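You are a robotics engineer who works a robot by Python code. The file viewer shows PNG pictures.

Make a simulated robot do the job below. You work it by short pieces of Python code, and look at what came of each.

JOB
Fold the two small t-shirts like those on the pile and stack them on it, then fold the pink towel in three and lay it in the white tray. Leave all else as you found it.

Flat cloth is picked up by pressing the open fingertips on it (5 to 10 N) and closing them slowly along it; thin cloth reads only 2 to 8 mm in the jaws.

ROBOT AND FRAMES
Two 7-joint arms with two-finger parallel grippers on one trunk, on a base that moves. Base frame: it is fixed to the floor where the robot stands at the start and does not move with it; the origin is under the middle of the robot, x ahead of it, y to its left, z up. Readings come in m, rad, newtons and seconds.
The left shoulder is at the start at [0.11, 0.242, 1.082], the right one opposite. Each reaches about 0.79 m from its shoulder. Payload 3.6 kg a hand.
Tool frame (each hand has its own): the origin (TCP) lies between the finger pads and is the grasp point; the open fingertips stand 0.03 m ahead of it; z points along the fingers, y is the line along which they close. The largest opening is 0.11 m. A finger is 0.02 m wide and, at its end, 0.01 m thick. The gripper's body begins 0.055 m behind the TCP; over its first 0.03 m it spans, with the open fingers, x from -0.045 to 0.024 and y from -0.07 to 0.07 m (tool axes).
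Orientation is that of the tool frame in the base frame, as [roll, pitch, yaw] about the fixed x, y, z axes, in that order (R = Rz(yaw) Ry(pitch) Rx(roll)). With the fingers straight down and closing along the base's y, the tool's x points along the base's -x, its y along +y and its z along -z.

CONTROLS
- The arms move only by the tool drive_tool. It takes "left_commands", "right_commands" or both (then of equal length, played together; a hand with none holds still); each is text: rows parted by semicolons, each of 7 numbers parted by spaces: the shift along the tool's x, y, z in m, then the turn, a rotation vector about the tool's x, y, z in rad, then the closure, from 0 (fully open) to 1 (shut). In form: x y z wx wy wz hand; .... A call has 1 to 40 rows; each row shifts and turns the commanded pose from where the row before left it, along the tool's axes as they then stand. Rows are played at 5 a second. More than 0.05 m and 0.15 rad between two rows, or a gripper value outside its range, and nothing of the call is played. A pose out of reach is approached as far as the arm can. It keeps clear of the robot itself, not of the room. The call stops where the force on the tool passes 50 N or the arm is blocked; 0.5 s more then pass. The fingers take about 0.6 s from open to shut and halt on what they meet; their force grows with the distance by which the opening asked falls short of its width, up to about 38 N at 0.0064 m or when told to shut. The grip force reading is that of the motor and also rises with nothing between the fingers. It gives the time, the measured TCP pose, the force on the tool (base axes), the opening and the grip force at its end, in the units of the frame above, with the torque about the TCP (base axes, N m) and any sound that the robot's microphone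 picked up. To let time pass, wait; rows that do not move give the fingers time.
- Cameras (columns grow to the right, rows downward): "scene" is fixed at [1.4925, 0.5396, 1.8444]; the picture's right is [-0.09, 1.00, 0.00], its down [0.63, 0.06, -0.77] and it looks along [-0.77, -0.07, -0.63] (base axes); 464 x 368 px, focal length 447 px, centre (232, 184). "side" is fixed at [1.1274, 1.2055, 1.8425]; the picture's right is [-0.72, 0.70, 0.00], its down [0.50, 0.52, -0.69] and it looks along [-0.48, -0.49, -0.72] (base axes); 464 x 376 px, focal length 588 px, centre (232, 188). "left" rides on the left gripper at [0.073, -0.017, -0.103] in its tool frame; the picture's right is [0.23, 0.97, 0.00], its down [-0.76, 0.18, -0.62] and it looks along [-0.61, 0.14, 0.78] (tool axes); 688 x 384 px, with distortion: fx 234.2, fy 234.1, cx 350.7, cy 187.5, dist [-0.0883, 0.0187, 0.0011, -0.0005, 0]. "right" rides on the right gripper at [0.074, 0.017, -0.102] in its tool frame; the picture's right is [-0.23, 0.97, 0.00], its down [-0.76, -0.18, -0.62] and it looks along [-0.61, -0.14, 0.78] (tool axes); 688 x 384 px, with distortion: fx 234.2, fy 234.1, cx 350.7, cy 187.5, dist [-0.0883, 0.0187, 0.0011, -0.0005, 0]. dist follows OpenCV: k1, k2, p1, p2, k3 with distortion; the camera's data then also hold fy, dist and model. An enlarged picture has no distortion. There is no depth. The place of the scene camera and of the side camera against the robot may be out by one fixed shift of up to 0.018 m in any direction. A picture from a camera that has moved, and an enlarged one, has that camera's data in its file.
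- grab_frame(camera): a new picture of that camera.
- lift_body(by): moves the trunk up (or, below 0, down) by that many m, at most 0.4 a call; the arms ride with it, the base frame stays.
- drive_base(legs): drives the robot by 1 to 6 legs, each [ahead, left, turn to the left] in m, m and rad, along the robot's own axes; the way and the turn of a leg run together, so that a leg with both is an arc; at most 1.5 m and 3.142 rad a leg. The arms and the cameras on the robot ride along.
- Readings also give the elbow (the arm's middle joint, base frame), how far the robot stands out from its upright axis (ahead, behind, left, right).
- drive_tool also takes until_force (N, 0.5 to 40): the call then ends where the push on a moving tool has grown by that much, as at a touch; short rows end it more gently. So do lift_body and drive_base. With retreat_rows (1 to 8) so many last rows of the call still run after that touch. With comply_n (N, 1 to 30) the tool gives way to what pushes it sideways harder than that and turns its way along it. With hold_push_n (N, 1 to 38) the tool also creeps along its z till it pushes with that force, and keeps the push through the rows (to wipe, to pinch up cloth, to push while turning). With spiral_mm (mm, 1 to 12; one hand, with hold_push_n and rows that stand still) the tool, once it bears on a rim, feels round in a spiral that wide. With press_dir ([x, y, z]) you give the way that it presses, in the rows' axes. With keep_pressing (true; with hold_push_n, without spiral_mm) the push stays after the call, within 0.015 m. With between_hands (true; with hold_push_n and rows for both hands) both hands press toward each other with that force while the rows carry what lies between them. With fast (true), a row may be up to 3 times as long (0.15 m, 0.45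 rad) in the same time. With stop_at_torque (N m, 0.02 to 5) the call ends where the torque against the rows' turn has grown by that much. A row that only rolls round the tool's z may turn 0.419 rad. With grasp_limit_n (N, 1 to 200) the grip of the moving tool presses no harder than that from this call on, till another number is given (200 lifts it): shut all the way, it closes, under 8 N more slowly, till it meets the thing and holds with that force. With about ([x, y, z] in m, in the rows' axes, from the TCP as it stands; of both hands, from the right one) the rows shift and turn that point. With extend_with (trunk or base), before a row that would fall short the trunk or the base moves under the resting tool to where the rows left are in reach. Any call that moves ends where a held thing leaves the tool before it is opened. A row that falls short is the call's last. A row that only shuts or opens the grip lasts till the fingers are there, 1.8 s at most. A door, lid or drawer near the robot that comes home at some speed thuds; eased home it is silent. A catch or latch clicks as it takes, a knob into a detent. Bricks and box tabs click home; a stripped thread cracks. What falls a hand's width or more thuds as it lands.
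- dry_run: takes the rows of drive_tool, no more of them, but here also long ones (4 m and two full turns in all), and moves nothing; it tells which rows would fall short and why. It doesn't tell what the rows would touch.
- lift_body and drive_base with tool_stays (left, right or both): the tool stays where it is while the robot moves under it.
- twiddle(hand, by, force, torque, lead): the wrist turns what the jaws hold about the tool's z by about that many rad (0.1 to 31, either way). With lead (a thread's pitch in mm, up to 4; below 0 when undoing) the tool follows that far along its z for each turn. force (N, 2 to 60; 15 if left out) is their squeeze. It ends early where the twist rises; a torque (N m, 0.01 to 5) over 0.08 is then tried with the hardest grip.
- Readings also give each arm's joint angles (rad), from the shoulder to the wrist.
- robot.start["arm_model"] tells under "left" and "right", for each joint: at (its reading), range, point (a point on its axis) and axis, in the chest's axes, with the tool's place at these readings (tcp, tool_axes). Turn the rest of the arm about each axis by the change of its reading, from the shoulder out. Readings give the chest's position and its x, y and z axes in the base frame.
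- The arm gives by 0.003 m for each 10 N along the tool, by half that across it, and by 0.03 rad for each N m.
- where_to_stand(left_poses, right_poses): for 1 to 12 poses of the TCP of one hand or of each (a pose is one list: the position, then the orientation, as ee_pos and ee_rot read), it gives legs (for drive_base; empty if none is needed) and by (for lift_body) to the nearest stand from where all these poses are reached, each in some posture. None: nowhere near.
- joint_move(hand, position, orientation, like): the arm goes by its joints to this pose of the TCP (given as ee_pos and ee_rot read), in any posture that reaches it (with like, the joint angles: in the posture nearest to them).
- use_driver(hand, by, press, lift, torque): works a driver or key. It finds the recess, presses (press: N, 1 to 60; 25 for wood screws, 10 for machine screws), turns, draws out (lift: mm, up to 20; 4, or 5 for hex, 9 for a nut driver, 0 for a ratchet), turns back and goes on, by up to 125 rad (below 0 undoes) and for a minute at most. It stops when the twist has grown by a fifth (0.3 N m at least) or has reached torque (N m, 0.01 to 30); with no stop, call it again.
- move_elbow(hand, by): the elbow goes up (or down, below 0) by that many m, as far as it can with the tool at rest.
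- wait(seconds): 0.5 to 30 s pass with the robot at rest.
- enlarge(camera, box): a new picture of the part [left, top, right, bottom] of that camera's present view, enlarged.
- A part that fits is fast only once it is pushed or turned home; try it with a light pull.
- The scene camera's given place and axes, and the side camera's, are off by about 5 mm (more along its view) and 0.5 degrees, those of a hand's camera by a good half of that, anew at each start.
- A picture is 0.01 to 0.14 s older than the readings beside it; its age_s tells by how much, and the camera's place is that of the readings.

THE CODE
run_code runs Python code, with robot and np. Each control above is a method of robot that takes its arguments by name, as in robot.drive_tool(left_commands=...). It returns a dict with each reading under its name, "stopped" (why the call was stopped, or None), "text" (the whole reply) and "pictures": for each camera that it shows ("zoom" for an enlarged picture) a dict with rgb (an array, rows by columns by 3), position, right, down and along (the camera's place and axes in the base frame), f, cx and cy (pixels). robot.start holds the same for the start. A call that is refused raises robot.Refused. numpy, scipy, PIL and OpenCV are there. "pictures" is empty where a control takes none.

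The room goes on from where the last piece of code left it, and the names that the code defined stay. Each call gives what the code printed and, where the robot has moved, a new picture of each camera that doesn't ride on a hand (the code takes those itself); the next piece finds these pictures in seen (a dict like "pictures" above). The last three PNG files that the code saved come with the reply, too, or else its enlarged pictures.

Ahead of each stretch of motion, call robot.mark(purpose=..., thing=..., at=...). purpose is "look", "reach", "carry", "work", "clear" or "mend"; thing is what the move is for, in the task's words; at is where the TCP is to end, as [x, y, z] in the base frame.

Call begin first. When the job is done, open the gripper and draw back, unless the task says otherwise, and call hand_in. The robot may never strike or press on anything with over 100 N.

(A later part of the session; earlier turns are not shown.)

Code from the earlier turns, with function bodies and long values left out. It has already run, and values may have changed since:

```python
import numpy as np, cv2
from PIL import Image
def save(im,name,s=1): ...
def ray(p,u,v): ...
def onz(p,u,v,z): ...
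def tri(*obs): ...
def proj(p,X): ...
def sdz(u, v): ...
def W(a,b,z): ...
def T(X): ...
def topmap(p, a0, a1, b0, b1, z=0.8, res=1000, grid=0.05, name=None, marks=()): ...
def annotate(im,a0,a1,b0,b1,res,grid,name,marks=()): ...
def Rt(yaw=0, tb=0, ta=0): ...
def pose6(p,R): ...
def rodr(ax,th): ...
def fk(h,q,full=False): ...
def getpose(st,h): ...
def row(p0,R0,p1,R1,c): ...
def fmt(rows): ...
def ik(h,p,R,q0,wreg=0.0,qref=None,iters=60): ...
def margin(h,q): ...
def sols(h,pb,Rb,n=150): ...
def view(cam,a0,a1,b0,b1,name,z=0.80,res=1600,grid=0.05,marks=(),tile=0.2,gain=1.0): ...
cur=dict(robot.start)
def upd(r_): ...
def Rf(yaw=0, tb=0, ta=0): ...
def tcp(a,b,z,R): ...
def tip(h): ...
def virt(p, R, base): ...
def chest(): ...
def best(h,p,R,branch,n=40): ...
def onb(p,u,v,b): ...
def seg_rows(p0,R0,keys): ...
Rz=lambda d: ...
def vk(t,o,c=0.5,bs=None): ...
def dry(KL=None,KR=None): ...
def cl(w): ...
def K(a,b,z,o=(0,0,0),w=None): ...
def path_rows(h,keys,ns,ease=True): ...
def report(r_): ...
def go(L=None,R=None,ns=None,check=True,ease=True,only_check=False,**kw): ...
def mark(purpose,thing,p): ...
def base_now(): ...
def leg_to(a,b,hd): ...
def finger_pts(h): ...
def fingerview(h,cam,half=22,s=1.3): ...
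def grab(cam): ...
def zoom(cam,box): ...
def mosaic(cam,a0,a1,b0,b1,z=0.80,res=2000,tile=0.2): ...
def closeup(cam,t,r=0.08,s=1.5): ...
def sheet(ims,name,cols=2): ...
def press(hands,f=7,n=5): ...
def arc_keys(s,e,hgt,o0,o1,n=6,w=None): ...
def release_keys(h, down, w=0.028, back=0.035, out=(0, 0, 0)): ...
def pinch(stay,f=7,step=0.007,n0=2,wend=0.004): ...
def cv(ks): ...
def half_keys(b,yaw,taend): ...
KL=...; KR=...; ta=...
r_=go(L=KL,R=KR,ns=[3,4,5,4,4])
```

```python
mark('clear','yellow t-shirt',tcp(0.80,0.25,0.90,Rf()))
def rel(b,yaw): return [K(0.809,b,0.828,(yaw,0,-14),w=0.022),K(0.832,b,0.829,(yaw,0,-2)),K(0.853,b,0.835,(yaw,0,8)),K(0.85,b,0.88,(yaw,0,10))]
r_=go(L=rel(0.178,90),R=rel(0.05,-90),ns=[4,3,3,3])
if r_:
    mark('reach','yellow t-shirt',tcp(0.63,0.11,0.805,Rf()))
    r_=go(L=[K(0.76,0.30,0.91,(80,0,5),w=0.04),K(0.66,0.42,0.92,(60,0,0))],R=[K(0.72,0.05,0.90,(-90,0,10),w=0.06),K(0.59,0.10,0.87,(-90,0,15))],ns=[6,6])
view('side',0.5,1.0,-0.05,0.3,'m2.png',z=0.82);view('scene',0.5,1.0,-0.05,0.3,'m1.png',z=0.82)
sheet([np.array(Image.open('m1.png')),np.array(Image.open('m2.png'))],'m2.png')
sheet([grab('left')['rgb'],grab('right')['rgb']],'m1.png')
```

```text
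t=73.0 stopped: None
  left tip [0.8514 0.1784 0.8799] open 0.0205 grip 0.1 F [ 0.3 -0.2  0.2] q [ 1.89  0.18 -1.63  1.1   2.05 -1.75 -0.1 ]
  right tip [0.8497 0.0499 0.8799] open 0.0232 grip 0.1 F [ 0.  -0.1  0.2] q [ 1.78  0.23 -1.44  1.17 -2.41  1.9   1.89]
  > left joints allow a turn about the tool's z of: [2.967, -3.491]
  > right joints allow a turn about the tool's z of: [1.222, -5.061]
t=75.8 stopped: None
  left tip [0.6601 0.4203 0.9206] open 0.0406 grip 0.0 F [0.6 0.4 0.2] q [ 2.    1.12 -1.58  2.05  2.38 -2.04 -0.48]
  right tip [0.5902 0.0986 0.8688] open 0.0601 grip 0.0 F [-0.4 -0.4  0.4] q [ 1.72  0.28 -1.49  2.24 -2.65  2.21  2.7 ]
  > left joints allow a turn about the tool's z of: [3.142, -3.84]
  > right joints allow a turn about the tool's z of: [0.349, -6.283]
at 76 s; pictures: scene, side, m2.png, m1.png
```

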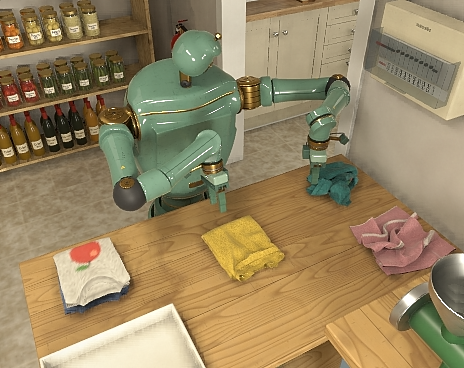

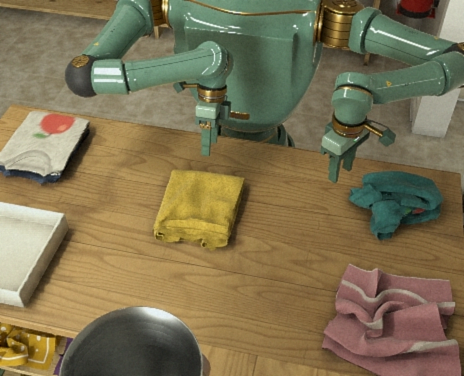

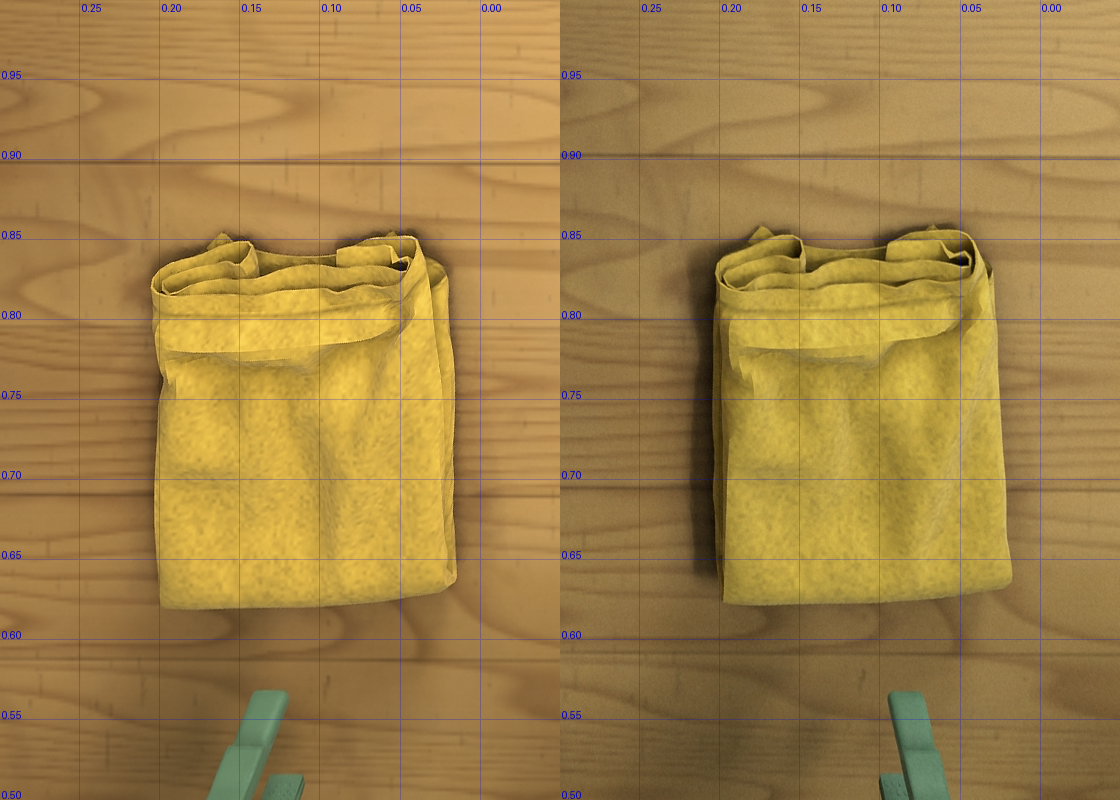

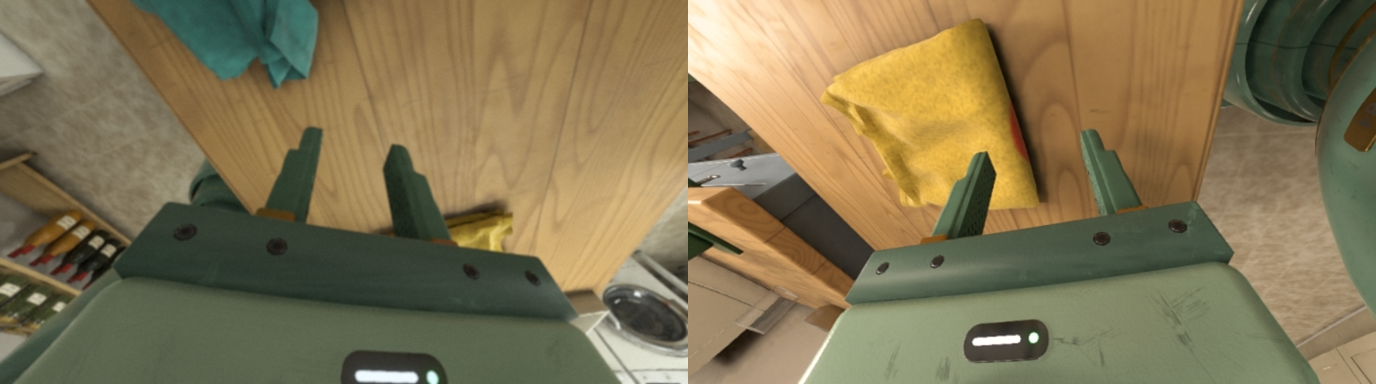

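```python
print('elbows',T(cur['left_elbow']),T(cur['right_elbow']))
r_=go(R=[K(0.625,0.108,0.845,(-89,0,8),w=0.06),K(0.637,0.108,0.811,(-89,0,5))],ns=[4,4])
if r_:
    a1=zoom('right',[180,10,520,230])['rgb']
    r_=pinch({'right':(1,0)},n0=4,wend=0.008)
    sheet([a1,zoom('right',[180,10,520,230])['rgb'],closeup('side',(0.70,0.11,0.82),0.13)[0],closeup('scene',(0.70,0.11,0.82),0.13)[0]],'a.png')
```

```text
elbows [0.4647 0.6331 1.1101] [ 0.6123 -0.177   1.0541]
t=77.9 stopped: None
  left tip [0.6602 0.4201 0.9202] open 0.0406 grip 0.0 F [ 0.4 -0.3  0.4] q [ 2.    1.12 -1.58  2.05  2.38 -2.04 -0.47]
  right tip [0.6372 0.109  0.8108] open 0.0601 grip 0.1 F [-0.5 -0.2  0.4] q [ 1.58  0.29 -1.5   1.94 -2.56  2.04  2.49]
  > right joints allow a turn about the tool's z of: [0.698, -5.934]
t=85.8 stopped: None
  left tip [0.6594 0.42   0.9203] open 0.0406 grip 0.1 F [0.2 0.2 0.5] q [ 2.    1.12 -1.58  2.05  2.38 -2.04 -0.47]
  right tip [0.6629 0.1101 0.8078] open 0.0064 grip 10.8 F [-1.6 -1.4  6.9] q [ 1.59  0.28 -1.49  1.84 -2.54  2.    2.42]
  > right joints allow a turn about the tool's z of: [0.698, -5.76]
at 86 s; pictures: scene, side, a.png
```

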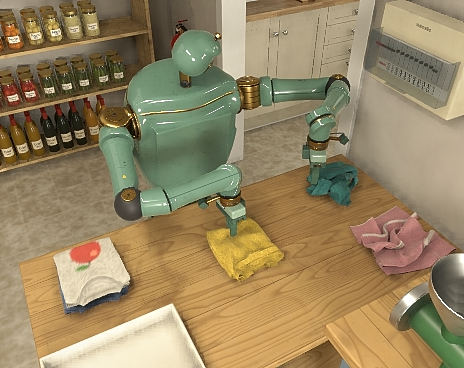

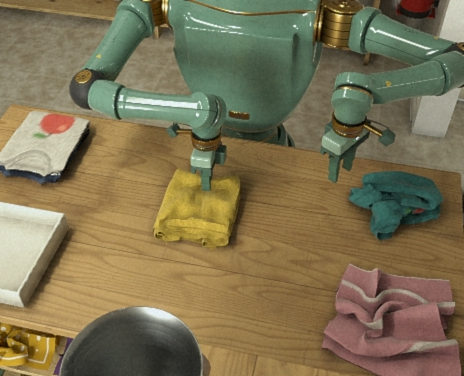

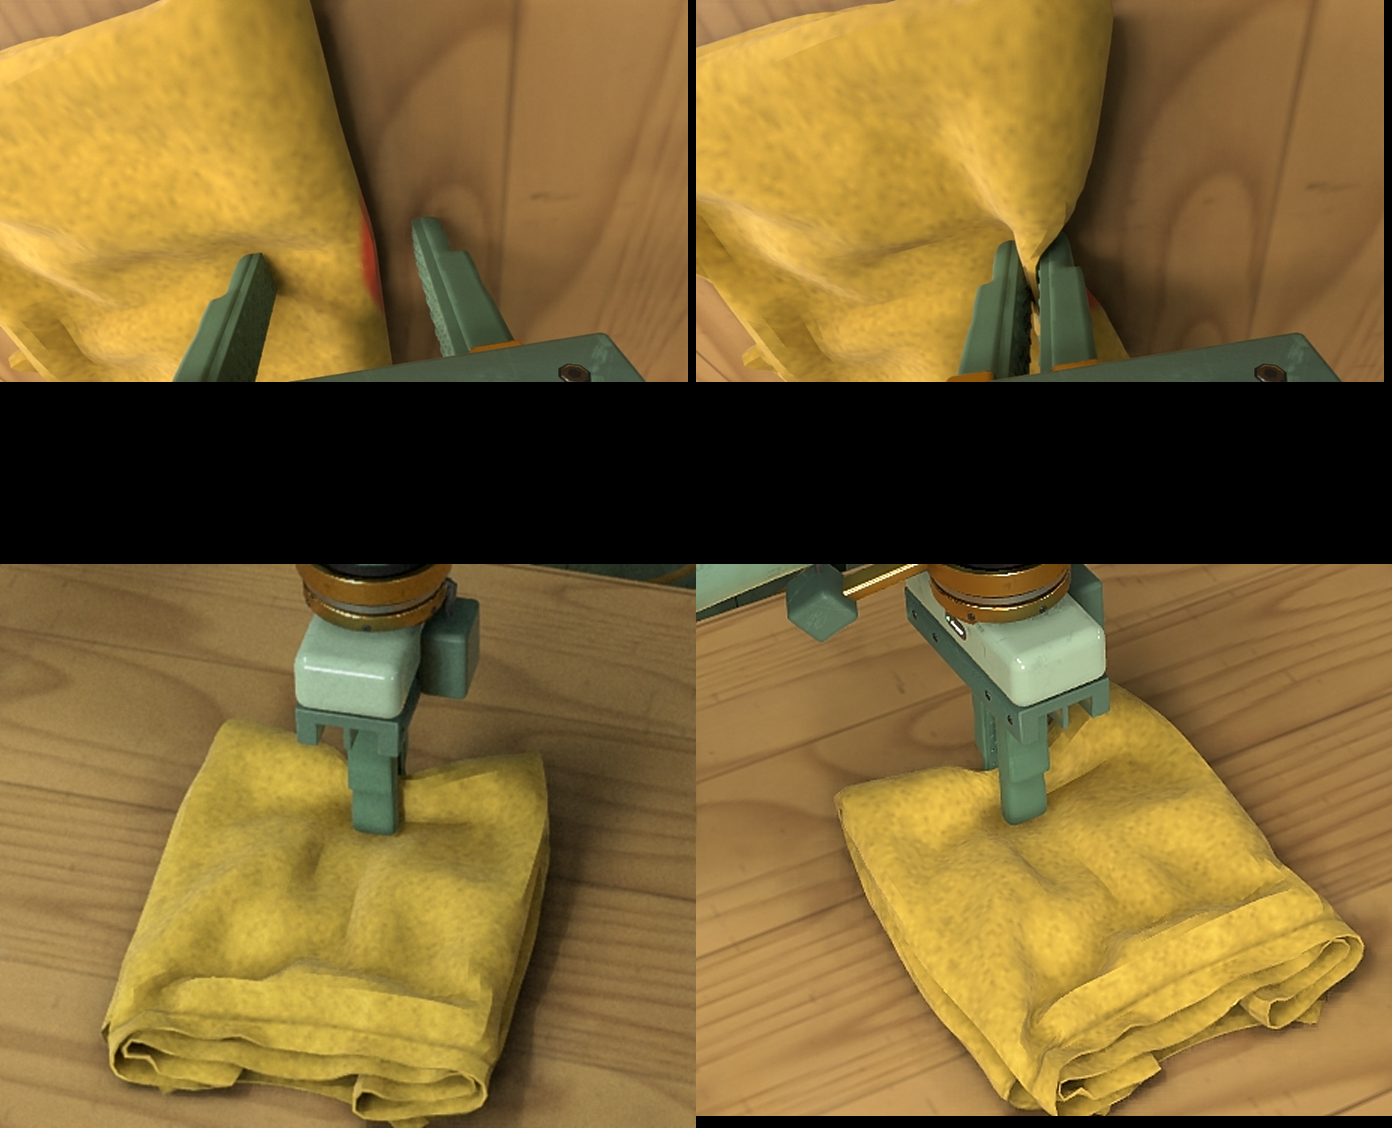

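```python
lift=[K(0.675,0.11,0.88,(-89,0,15),w=0),K(0.72,0.105,0.97,(-89,0,12)),K(0.73,0.09,1.055,(-89,0,0))]
carry=[K(0.73,-0.03,1.06,(-30,0,0)),K(0.73,-0.18,1.06,(30,0,3)),K(0.73,-0.33,1.06,(90,0,8))]
for tae in (55,45,35):
    lay=[K(0.72,-0.33,1.02,(90,0,12)),K(0.63,-0.33,0.97,(90,0,30)),K(0.56,-0.33,0.90,(90,0,tae-8)),K(0.54,-0.33,0.85,(90,0,tae)),K(0.49,-0.33,0.87,(90,0,tae))]
    dry(KR=cv(lift+carry+lay))
mark('carry','yellow t-shirt',tcp(0.54,-0.33,0.85,Rf(90,0,45)))
r_=go(R=lift,ns=[5,5,5])
sheet([closeup('side',(0.73,0.09,0.95),0.16)[0],closeup('scene',(0.73,0.09,0.95),0.16)[0],grab('left')['rgb'],grab('right')['rgb']],'a.png')
```

```text
right hand would fall short: row 9, 10, 11 (row 9: joint 4 at its end (1 is at the shoulder); short by 0.021 m and 0.052 rad; the last pose is in reach with the trunk moved by 0.05 m; with extend_with the robot looks for a place from which the rows are in reach)
right hand would fall short: row 10, 11 (row 10: joint 4 at its end (1 is at the shoulder); short by 0.048 m and 0.122 rad; the last pose is in reach with the trunk moved by 0.05 m; with extend_with the robot looks for a place from which the rows are in reach)
right hand would fall short: row 11 (row 11: joint 4 at its end (1 is at the shoulder); short by 0.051 m and 0.0 rad; the last pose is in reach with the trunk moved by 0.1 m; with extend_with the robot looks for a place from which the rows are in reach)
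t=89.9 stopped: None
  left tip [0.6599 0.42   0.9199] open 0.0406 grip 0.0 F [0.6 0.2 0.4] q [ 2.    1.12 -1.58  2.05  2.38 -2.04 -0.47]
  right tip [0.7326 0.0892 1.051 ] open 0.0043 grip 38.1 F [ 0.2 -0.4 -0.4] q [ 2.15  0.2  -1.43  1.31 -2.17  2.34  1.85]
  > right joints allow a turn about the tool's z of: [1.396, -4.887]
at 90 s; pictures: scene, side, a.png
```

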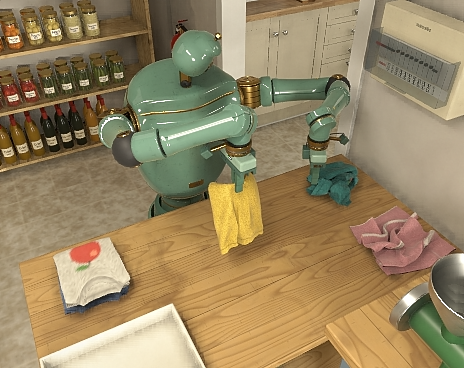

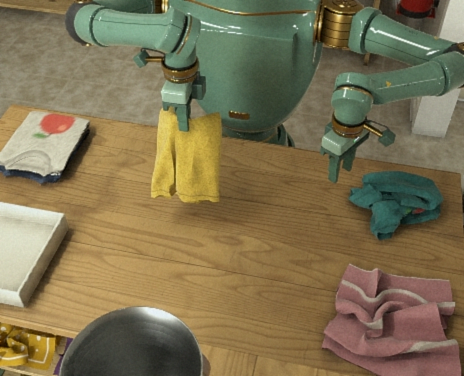

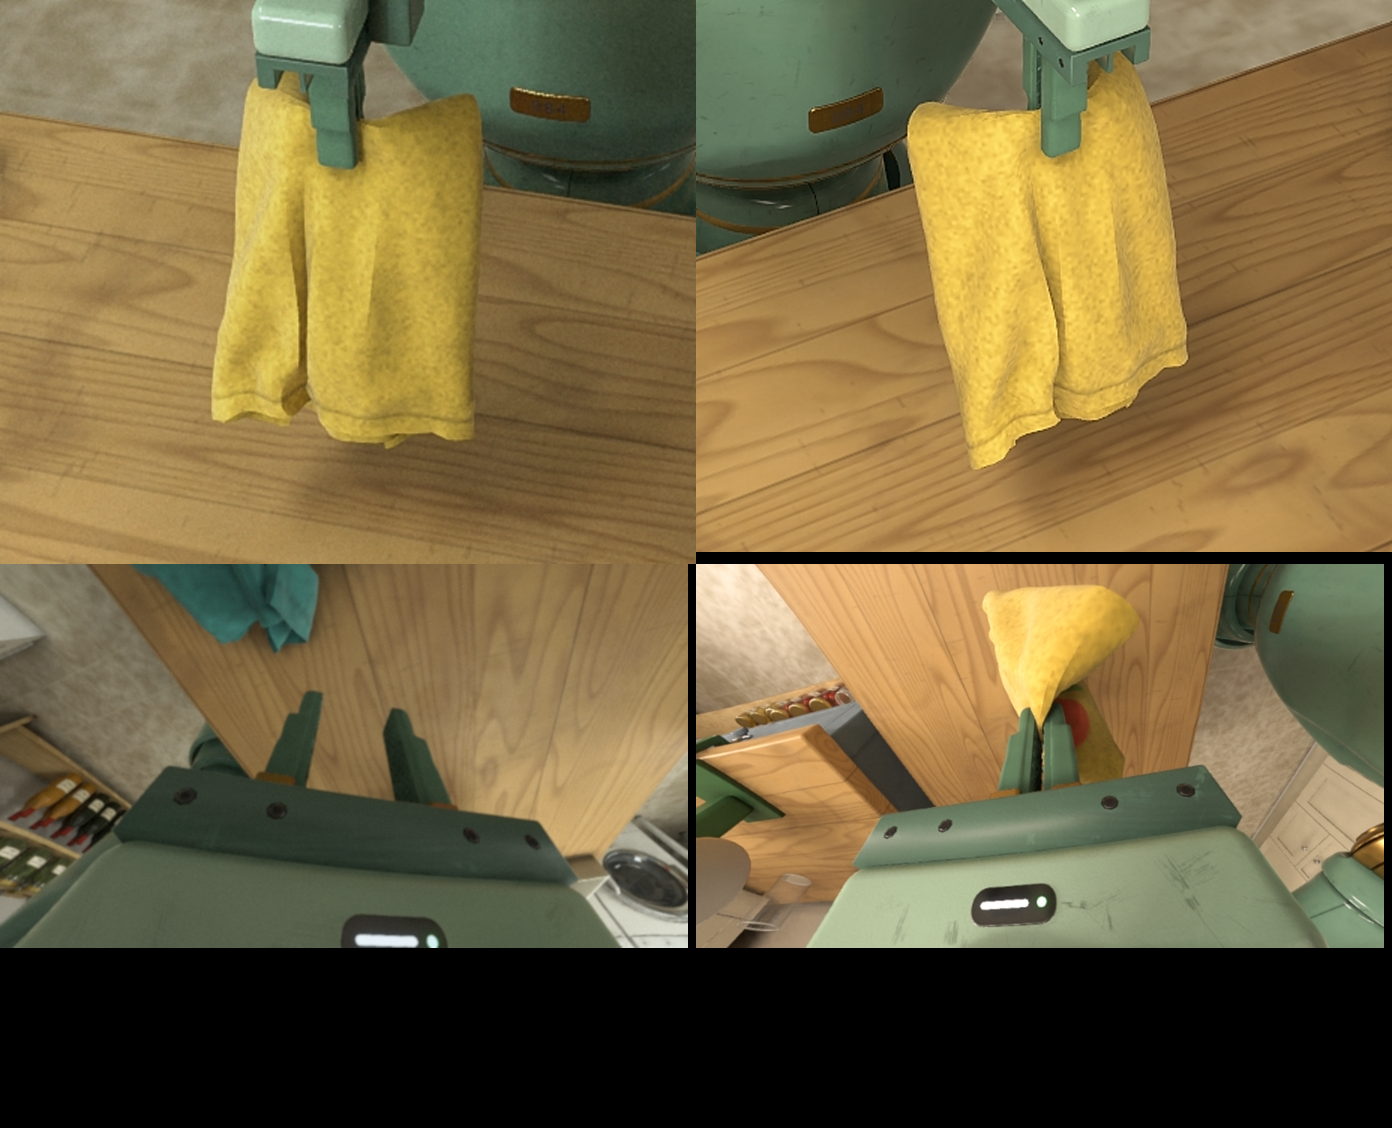

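```python
bs=(0.08,0.10,0)
def V(k,bs): p,R=virt(k[0],k[1],bs);return (p,R,0.6)
carry=[K(0.65,-0.04,1.06,(-30,0,4)),K(0.70,-0.19,1.06,(30,0,8)),K(0.74,-0.33,1.055,(90,0,14))]
lay=[K(0.73,-0.33,1.02,(90,0,16)),K(0.63,-0.33,0.97,(90,0,30)),K(0.56,-0.33,0.90,(90,0,45)),K(0.54,-0.33,0.85,(90,0,55)),K(0.49,-0.33,0.87,(90,0,55))]
t=dry(KR=[V(k,bs) for k in carry+lay])
if 'short' not in t:
    r_=upd(robot.drive_base(legs=[leg_to(*bs)]));report(r_);print(base_now())
    r_=go(R=carry,ns=[9,8,9])
    zs=closeup('side',(0.74,-0.33,0.93),0.16);zc=closeup('scene',(0.74,-0.33,0.93),0.16)
    sheet([zs[0],zc[0],grab('left')['rgb'],grab('right')['rgb']],'a.png')
```

```text
right hand would fall short: row 8 (row 8: joint 4 at its end (1 is at the shoulder); short by 0.004 m and 0.0 rad; the last pose is in reach with the trunk moved by 0.05 m; with extend_with the robot looks for a place from which the rows are in reach)
at 91 s; pictures: scene, side
```

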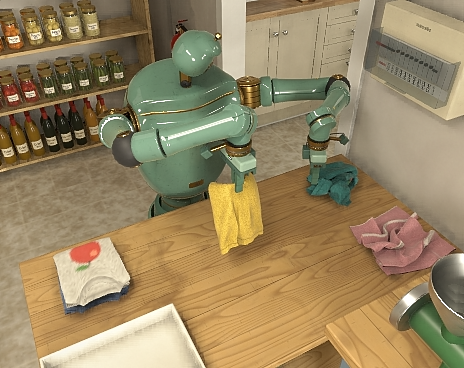

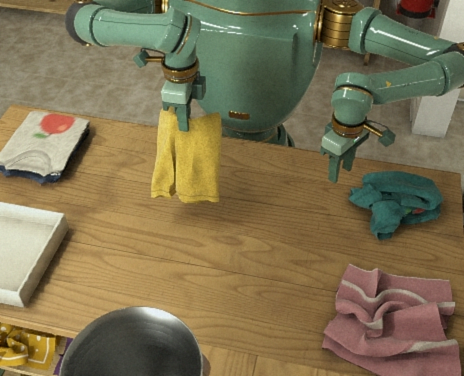

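```python
bs=(0.06,0.10,0)
carry[-1]=K(0.74,-0.33,1.055,(90,0,17))
t=dry(KR=[V(k,bs) for k in carry+lay])
if 'short' not in t:
    r_=upd(robot.drive_base(legs=[leg_to(*bs)]));report(r_);print(base_now())
    r_=go(R=carry,ns=[9,8,9])
    zs=closeup('side',(0.74,-0.33,0.93),0.16);zc=closeup('scene',(0.74,-0.33,0.93),0.16)
    sheet([zs[0],zc[0],grab('left')['rgb'],grab('right')['rgb']],'a.png')
```

```text
every row is in reach
t=92.6 stopped: None
  left tip [0.5199 0.3973 0.9198] open 0.0406 grip 0.0 F [ 0.4 -0.1 -0.1] q [ 2.    1.12 -1.58  2.05  2.38 -2.04 -0.47]
  right tip [0.5921 0.066  1.0512] open 0.0043 grip 38.2 F [ 0.2 -0.8 -0.4] q [ 2.15  0.2  -1.43  1.31 -2.17  2.34  1.85]
[0.0554 0.1002 0.117 ]
t=98.6 stopped: None
  left tip [0.5198 0.3971 0.9201] open 0.0406 grip 0.0 F [ 0.5 -0.1 -0.1] q [ 2.    1.12 -1.58  2.05  2.38 -2.04 -0.47]
  right tip [ 0.7401 -0.3296  1.0552] open 0.0038 grip 37.9 F [-0.3  0.2  0. ] q [ 2.31  0.71 -1.92  0.83 -1.89  1.82 -2.06]
  > right joints allow a turn about the tool's z of: [5.236, -0.873]
at 99 s; pictures: scene, side, a.png
```

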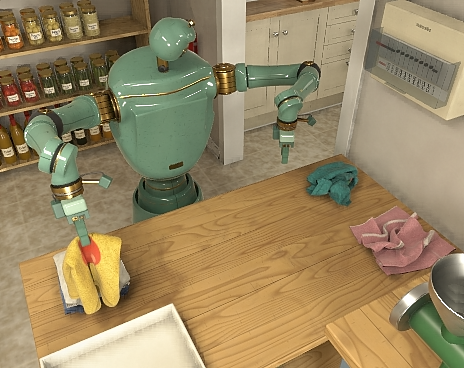

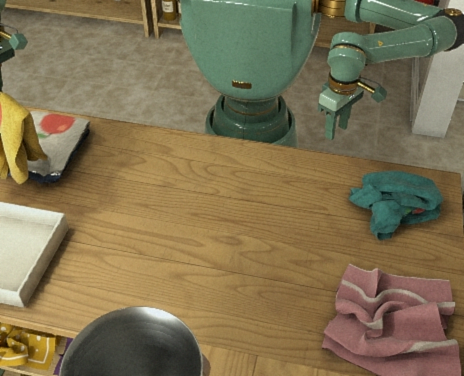

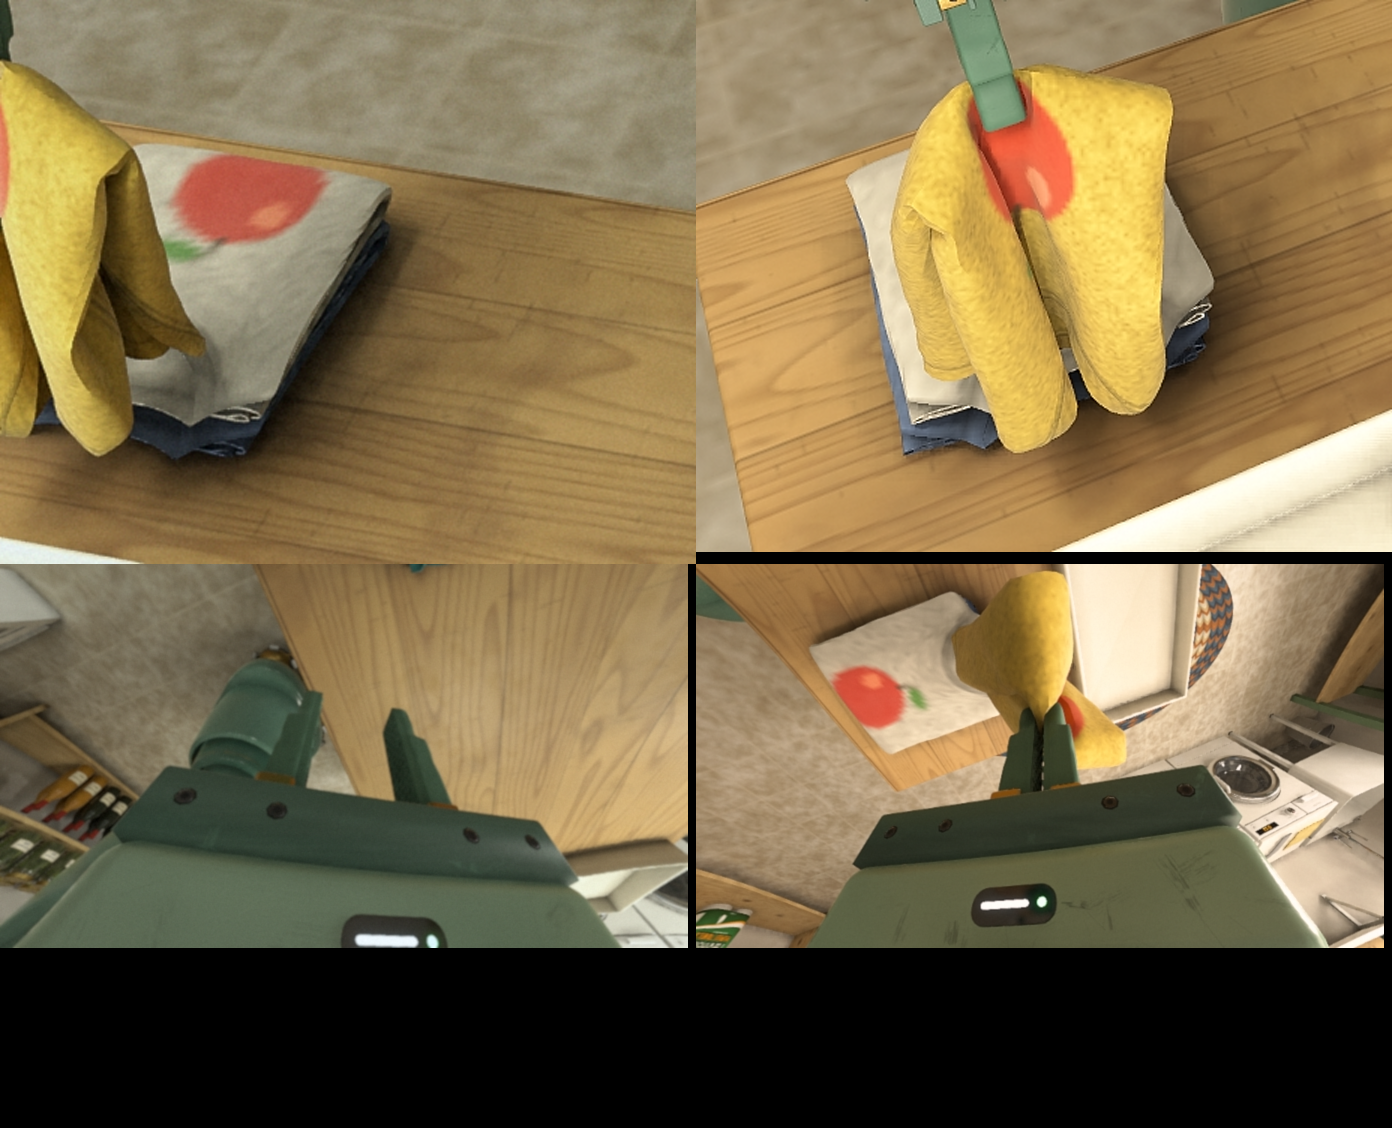

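```python
mark('mend','yellow t-shirt',tcp(0.555,-0.03,0.822,Rf(90,0,38)))
ks=[K(0.755,-0.17,1.055,(90,0,18)),K(0.765,-0.04,1.03,(90,0,20)),K(0.755,-0.03,0.985,(90,0,22)),K(0.68,-0.03,0.94,(90,0,30)),K(0.60,-0.03,0.875,(90,0,36)),K(0.555,-0.03,0.824,(90,0,38))]
r_=go(R=ks,ns=[6,6,4,5,5,5])
view('side',0.46,0.85,-0.2,0.15,'m2.png',z=0.82,res=1800);view('scene',0.46,0.85,-0.2,0.15,'m1.png',z=0.82,res=1800)
sheet([np.array(Image.open('m1.png')),np.array(Image.open('m2.png'))],'m2.png')
sheet([grab('left')['rgb'],grab('right')['rgb']],'m1.png')
```

```text
t=105.6 stopped: None
  left tip [0.5198 0.3971 0.9205] open 0.0406 grip 0.0 F [0.2 0.1 0.3] q [ 2.    1.12 -1.58  2.05  2.38 -2.05 -0.47]
  right tip [ 0.553  -0.0311  0.8241] open 0.0038 grip 37.7 F [-0.  -0.2  1.1] q [ 2.13  0.52 -2.22  2.35 -2.86  1.52  0.05]
  > right joints allow a turn about the tool's z of: [2.967, -3.491]
at 106 s; pictures: scene, side, m2.png, m1.png
```

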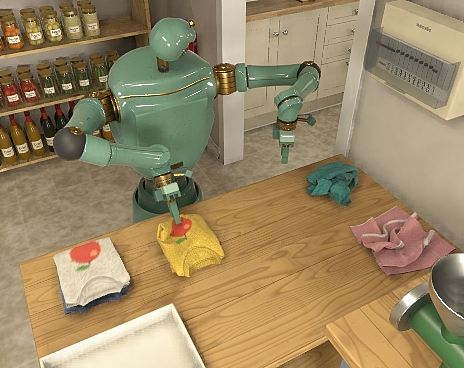

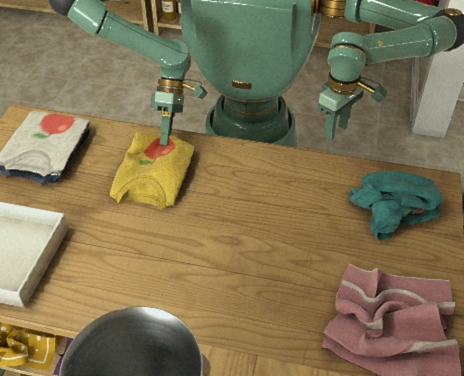

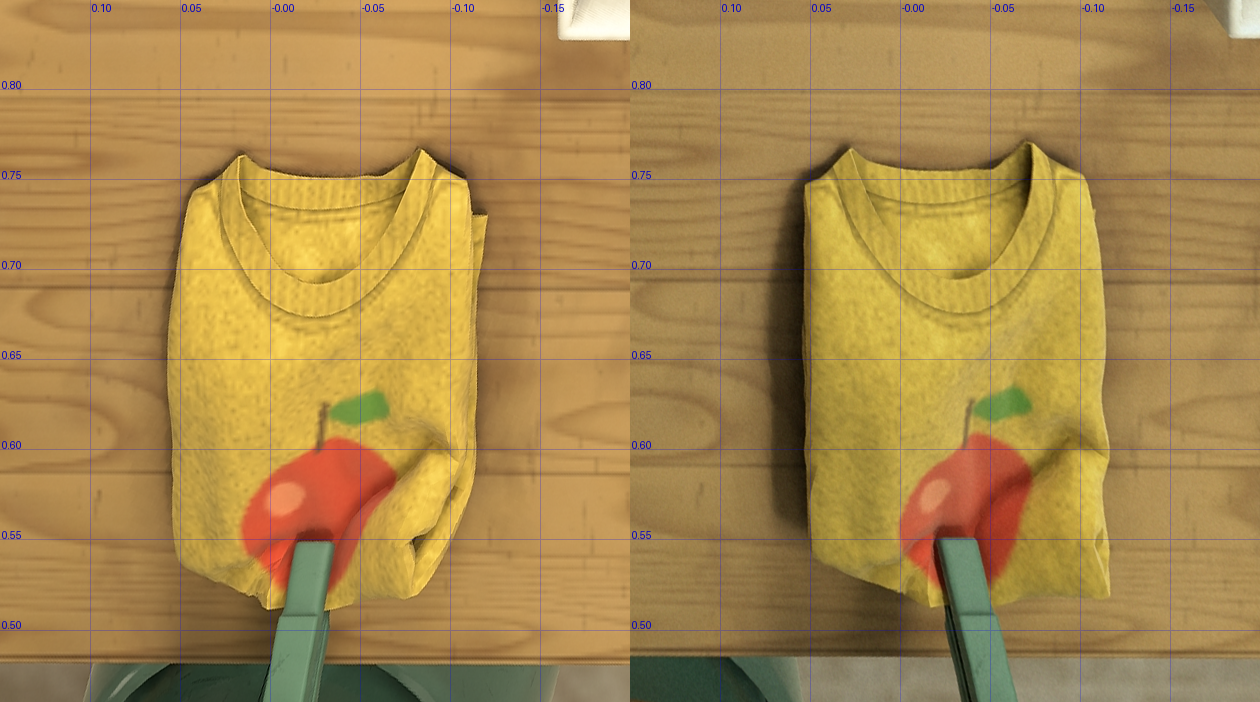

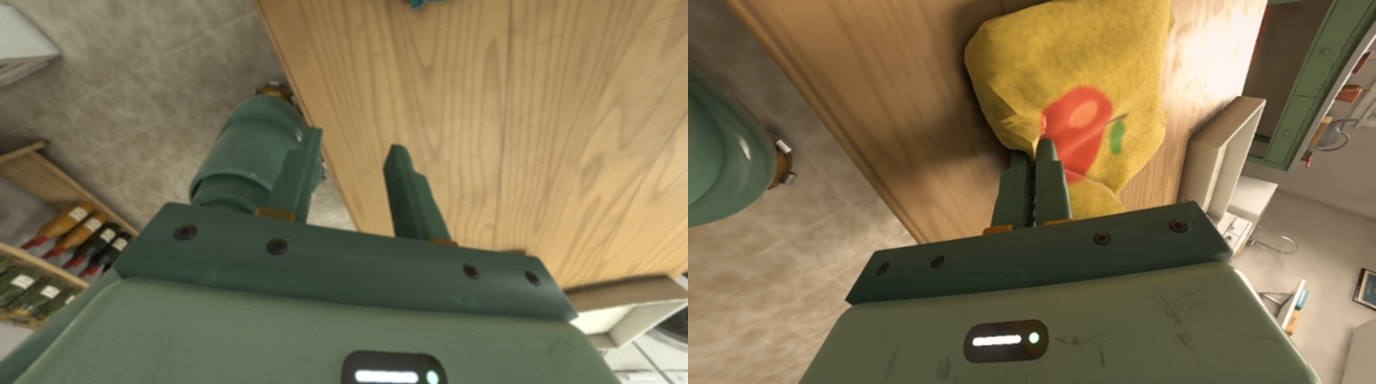

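```python
mark('clear','yellow t-shirt',tcp(0.50,-0.03,0.86,Rf(90,0,30)))
RR=release_keys('right',(-1,0),w=0.03,back=0.025,out=(-0.03,0,-0.004))
RR[1]=(RR[1][0],Rf(90,0,28),0.03)
r_=go(R=RR,ns=[4,4],ease=False)
if r_:
    mark('reach','yellow t-shirt',tcp(0.52,-0.09,0.81,Rf()))
    r_=go(L=[K(0.52,0.28,0.91,(70,0,0),w=0.05),K(0.51,0.15,0.89,(85,0,3)),K(0.505,0.05,0.87,(90,0,5),w=0.06)],R=[K(0.49,-0.06,0.89,(35,0,12),w=0.05),K(0.50,-0.09,0.89,(-30,0,5)),K(0.505,-0.095,0.87,(-90,0,5),w=0.06)],ns=[9,9,9])
view('side',0.46,0.85,-0.2,0.15,'m2.png',z=0.82,res=1800);view('scene',0.46,0.85,-0.2,0.15,'m1.png',z=0.82,res=1800)
sheet([np.array(Image.open('m1.png')),np.array(Image.open('m2.png'))],'m2.png')
sheet([grab('left')['rgb'],grab('right')['rgb']],'m1.png')
```

```text
t=107.8 stopped: None
  left tip [0.5199 0.3971 0.9202] open 0.0406 grip 0.1 F [0.8 0.1 0.5] q [ 2.    1.12 -1.58  2.05  2.38 -2.05 -0.47]
  right tip [ 0.5115 -0.0309  0.844 ] open 0.0304 grip 0.0 F [-0.5 -0.5  0.8] q [ 2.18  0.57 -2.12  2.41 -2.56  1.5  -0.05]
  > right joints allow a turn about the tool's z of: [3.491, -3.491]
t=113.9 stopped: None
  left tip [0.5049 0.0502 0.8689] open 0.0586 grip 0.1 F [ 0.5  0.6 -0.3] q [ 2.    0.07 -1.74  1.74  2.14 -1.68  0.59]
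  right tip [ 0.5051 -0.0952  0.869 ] open 0.0607 grip 0.1 F [ 0.1 -0.3  0. ] q [ 1.86  0.9  -1.59  2.2  -2.22  1.86  2.29]
  > left joints allow a turn about the tool's z of: [4.189, -3.142]
  > right joints allow a turn about the tool's z of: [1.222, -5.411]
at 114 s; pictures: scene, side, m2.png, m1.png
```

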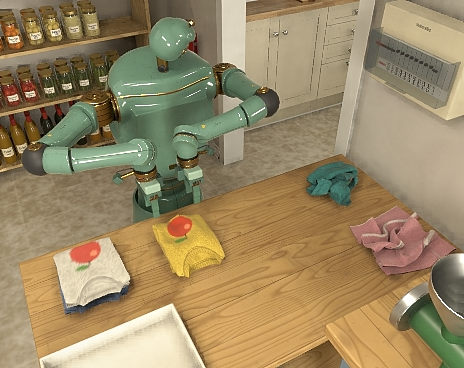

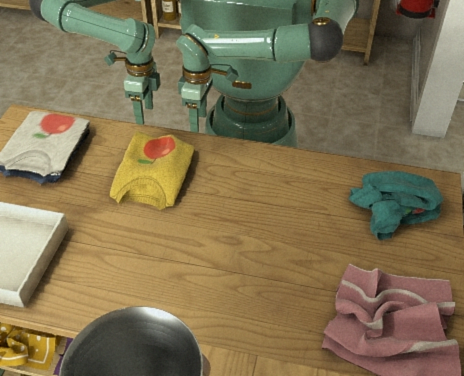

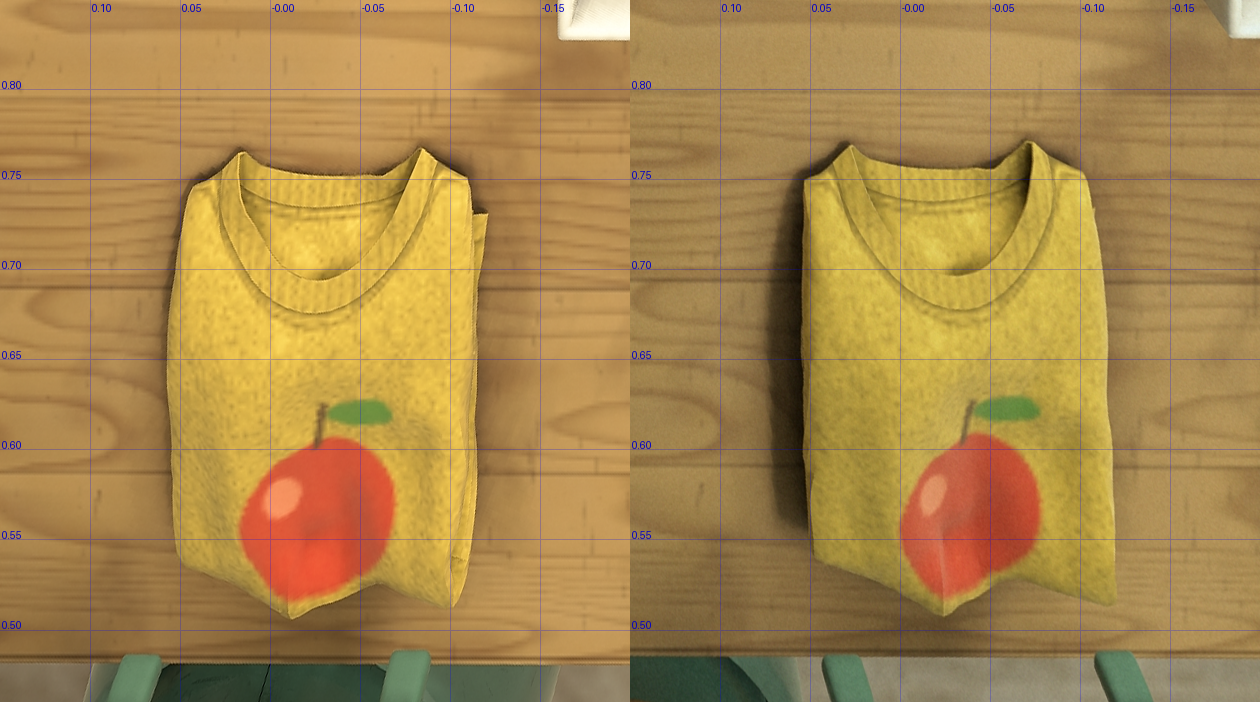

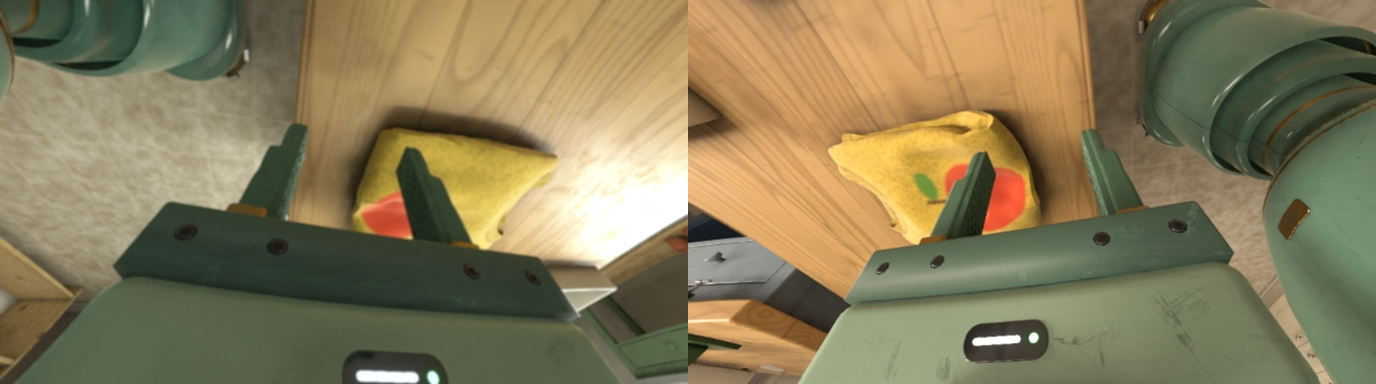

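```python
b0=[closeup('side',(0.64,-0.03,0.82),0.12)[0],closeup('scene',(0.64,-0.03,0.82),0.12)[0]]
r_=go(L=[K(0.538,0.034,0.855,(90,0,5)),K(0.547,0.031,0.811,(90,0,5))],R=[K(0.538,-0.097,0.86,(-90,0,5)),K(0.547,-0.097,0.811,(-90,0,5))],ns=[4,5])
if r_:
    a1=[zoom('left',[200,20,540,240])['rgb'],zoom('right',[180,20,520,240])['rgb']]
    sheet(b0+a1,'a.png')
```

```text
t=116.1 stopped: None
  left tip [0.5469 0.0308 0.812 ] open 0.0586 grip 0.1 F [0.5 0.  0.9] q [ 1.85 -0.01 -1.77  1.49  2.02 -1.64  0.43]
  right tip [ 0.5475 -0.0967  0.8114] open 0.0607 grip 0.1 F [-0.2  0.2  0.6] q [ 1.74  0.83 -1.64  2.02 -2.3   1.74  2.25]
  > left joints allow a turn about the tool's z of: [3.665, -3.142]
  > right joints allow a turn about the tool's z of: [1.222, -5.411]
at 116 s; pictures: scene, side, a.png
```

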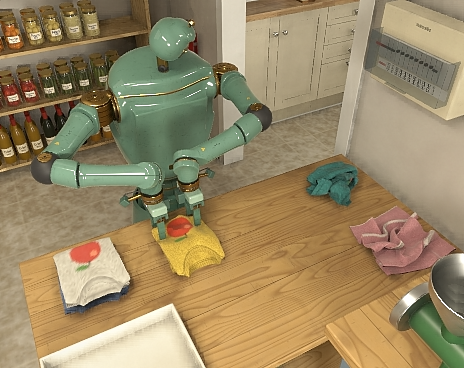

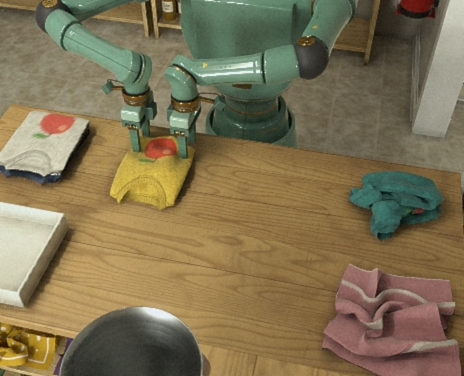

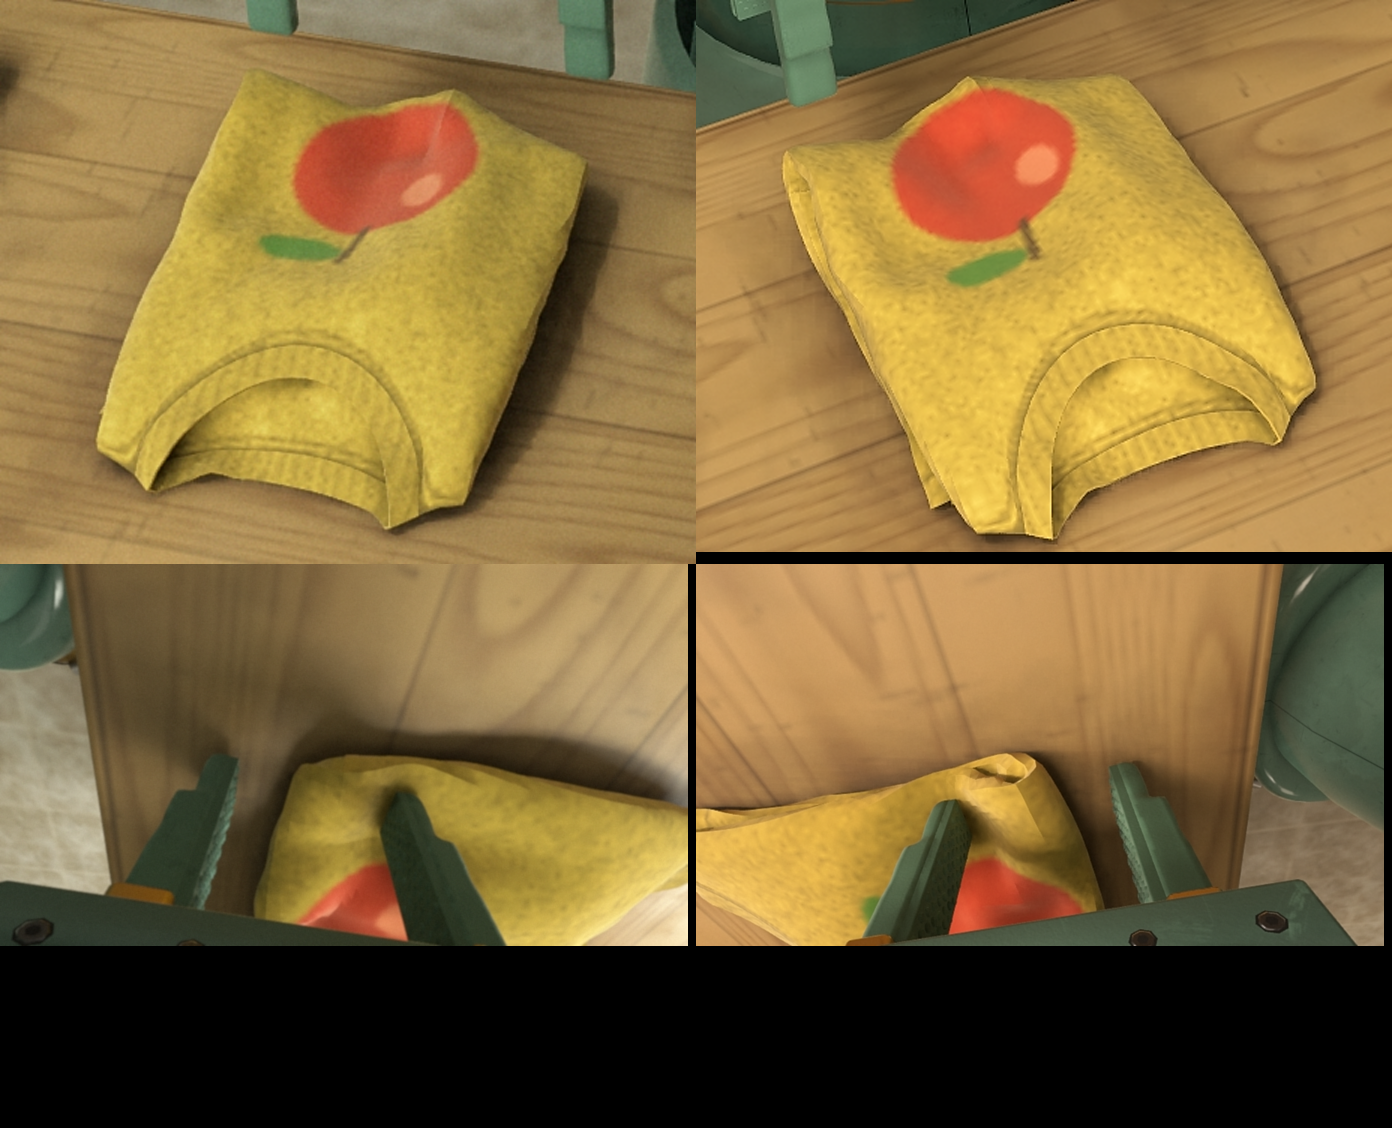

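```python
r_=pinch({'left':(1,0),'right':(1,0)},n0=3,wend=0.007)
def two(pts,hw,cb=None):
    return [K(a,b+hw,z,(90,0,ta),w=0) for a,b,z,ta in pts],[K(a,b-hw,z,(-90,0,ta),w=0) for a,b,z,ta in pts]
for bs,tae in (((0.08,-0.31,0),45),((0.08,-0.31,0),35),((0.06,-0.31,0),45)):
    KL,KR=two([(0.735,-0.33,1.05,20),(0.73,-0.33,1.01,22),(0.65,-0.33,0.96,30),(0.58,-0.33,0.90,tae),(0.54,-0.33,0.85,tae),(0.495,-0.33,0.87,tae-10)],0.072)
    print(bs,tae);dry([V(k,bs) for k in KL],[V(k,bs) for k in KR])
sheet([zoom('left',[200,20,540,240])['rgb'],zoom('right',[180,20,520,240])['rgb'],closeup('side',(0.64,-0.03,0.82),0.12)[0],closeup('scene',(0.64,-0.03,0.82),0.12)[0]],'a.png')
```

```text
t=123.6 stopped: None
  left tip [0.5728 0.0307 0.8094] open 0.0074 grip 17.0 F [-1.3 -0.2  6.9] q [ 1.83 -0.03 -1.75  1.38  2.01 -1.65  0.34]
  right tip [ 0.573  -0.0965  0.8077] open 0.0086 grip 15.0 F [-1.3 -0.8  6.5] q [ 1.73  0.79 -1.63  1.91 -2.29  1.72  2.18]
  > left joints allow a turn about the tool's z of: [3.491, -3.316]
  > right joints allow a turn about the tool's z of: [1.222, -5.411]
(0.08, -0.31, 0) 45
right hand would fall short: row 5, 6 (row 5: joint 5, 7 at its end (1 is at the shoulder); short by 0.065 m and 0.0 rad; the last pose is in reach with the trunk moved by 0.05 m; with extend_with the robot looks for a place from which the rows are in reach)
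(0.08, -0.31, 0) 35
every row is in reach
(0.06, -0.31, 0) 45
right hand would fall short: row 5, 6 (row 5: joint 5, 7 at its end (1 is at the shoulder); short by 0.055 m and 0.0 rad; another posture of the arm reaches the last pose; with extend_with the robot looks for a place from which the rows are in reach)
at 124 s; pictures: scene, side, a.png
```

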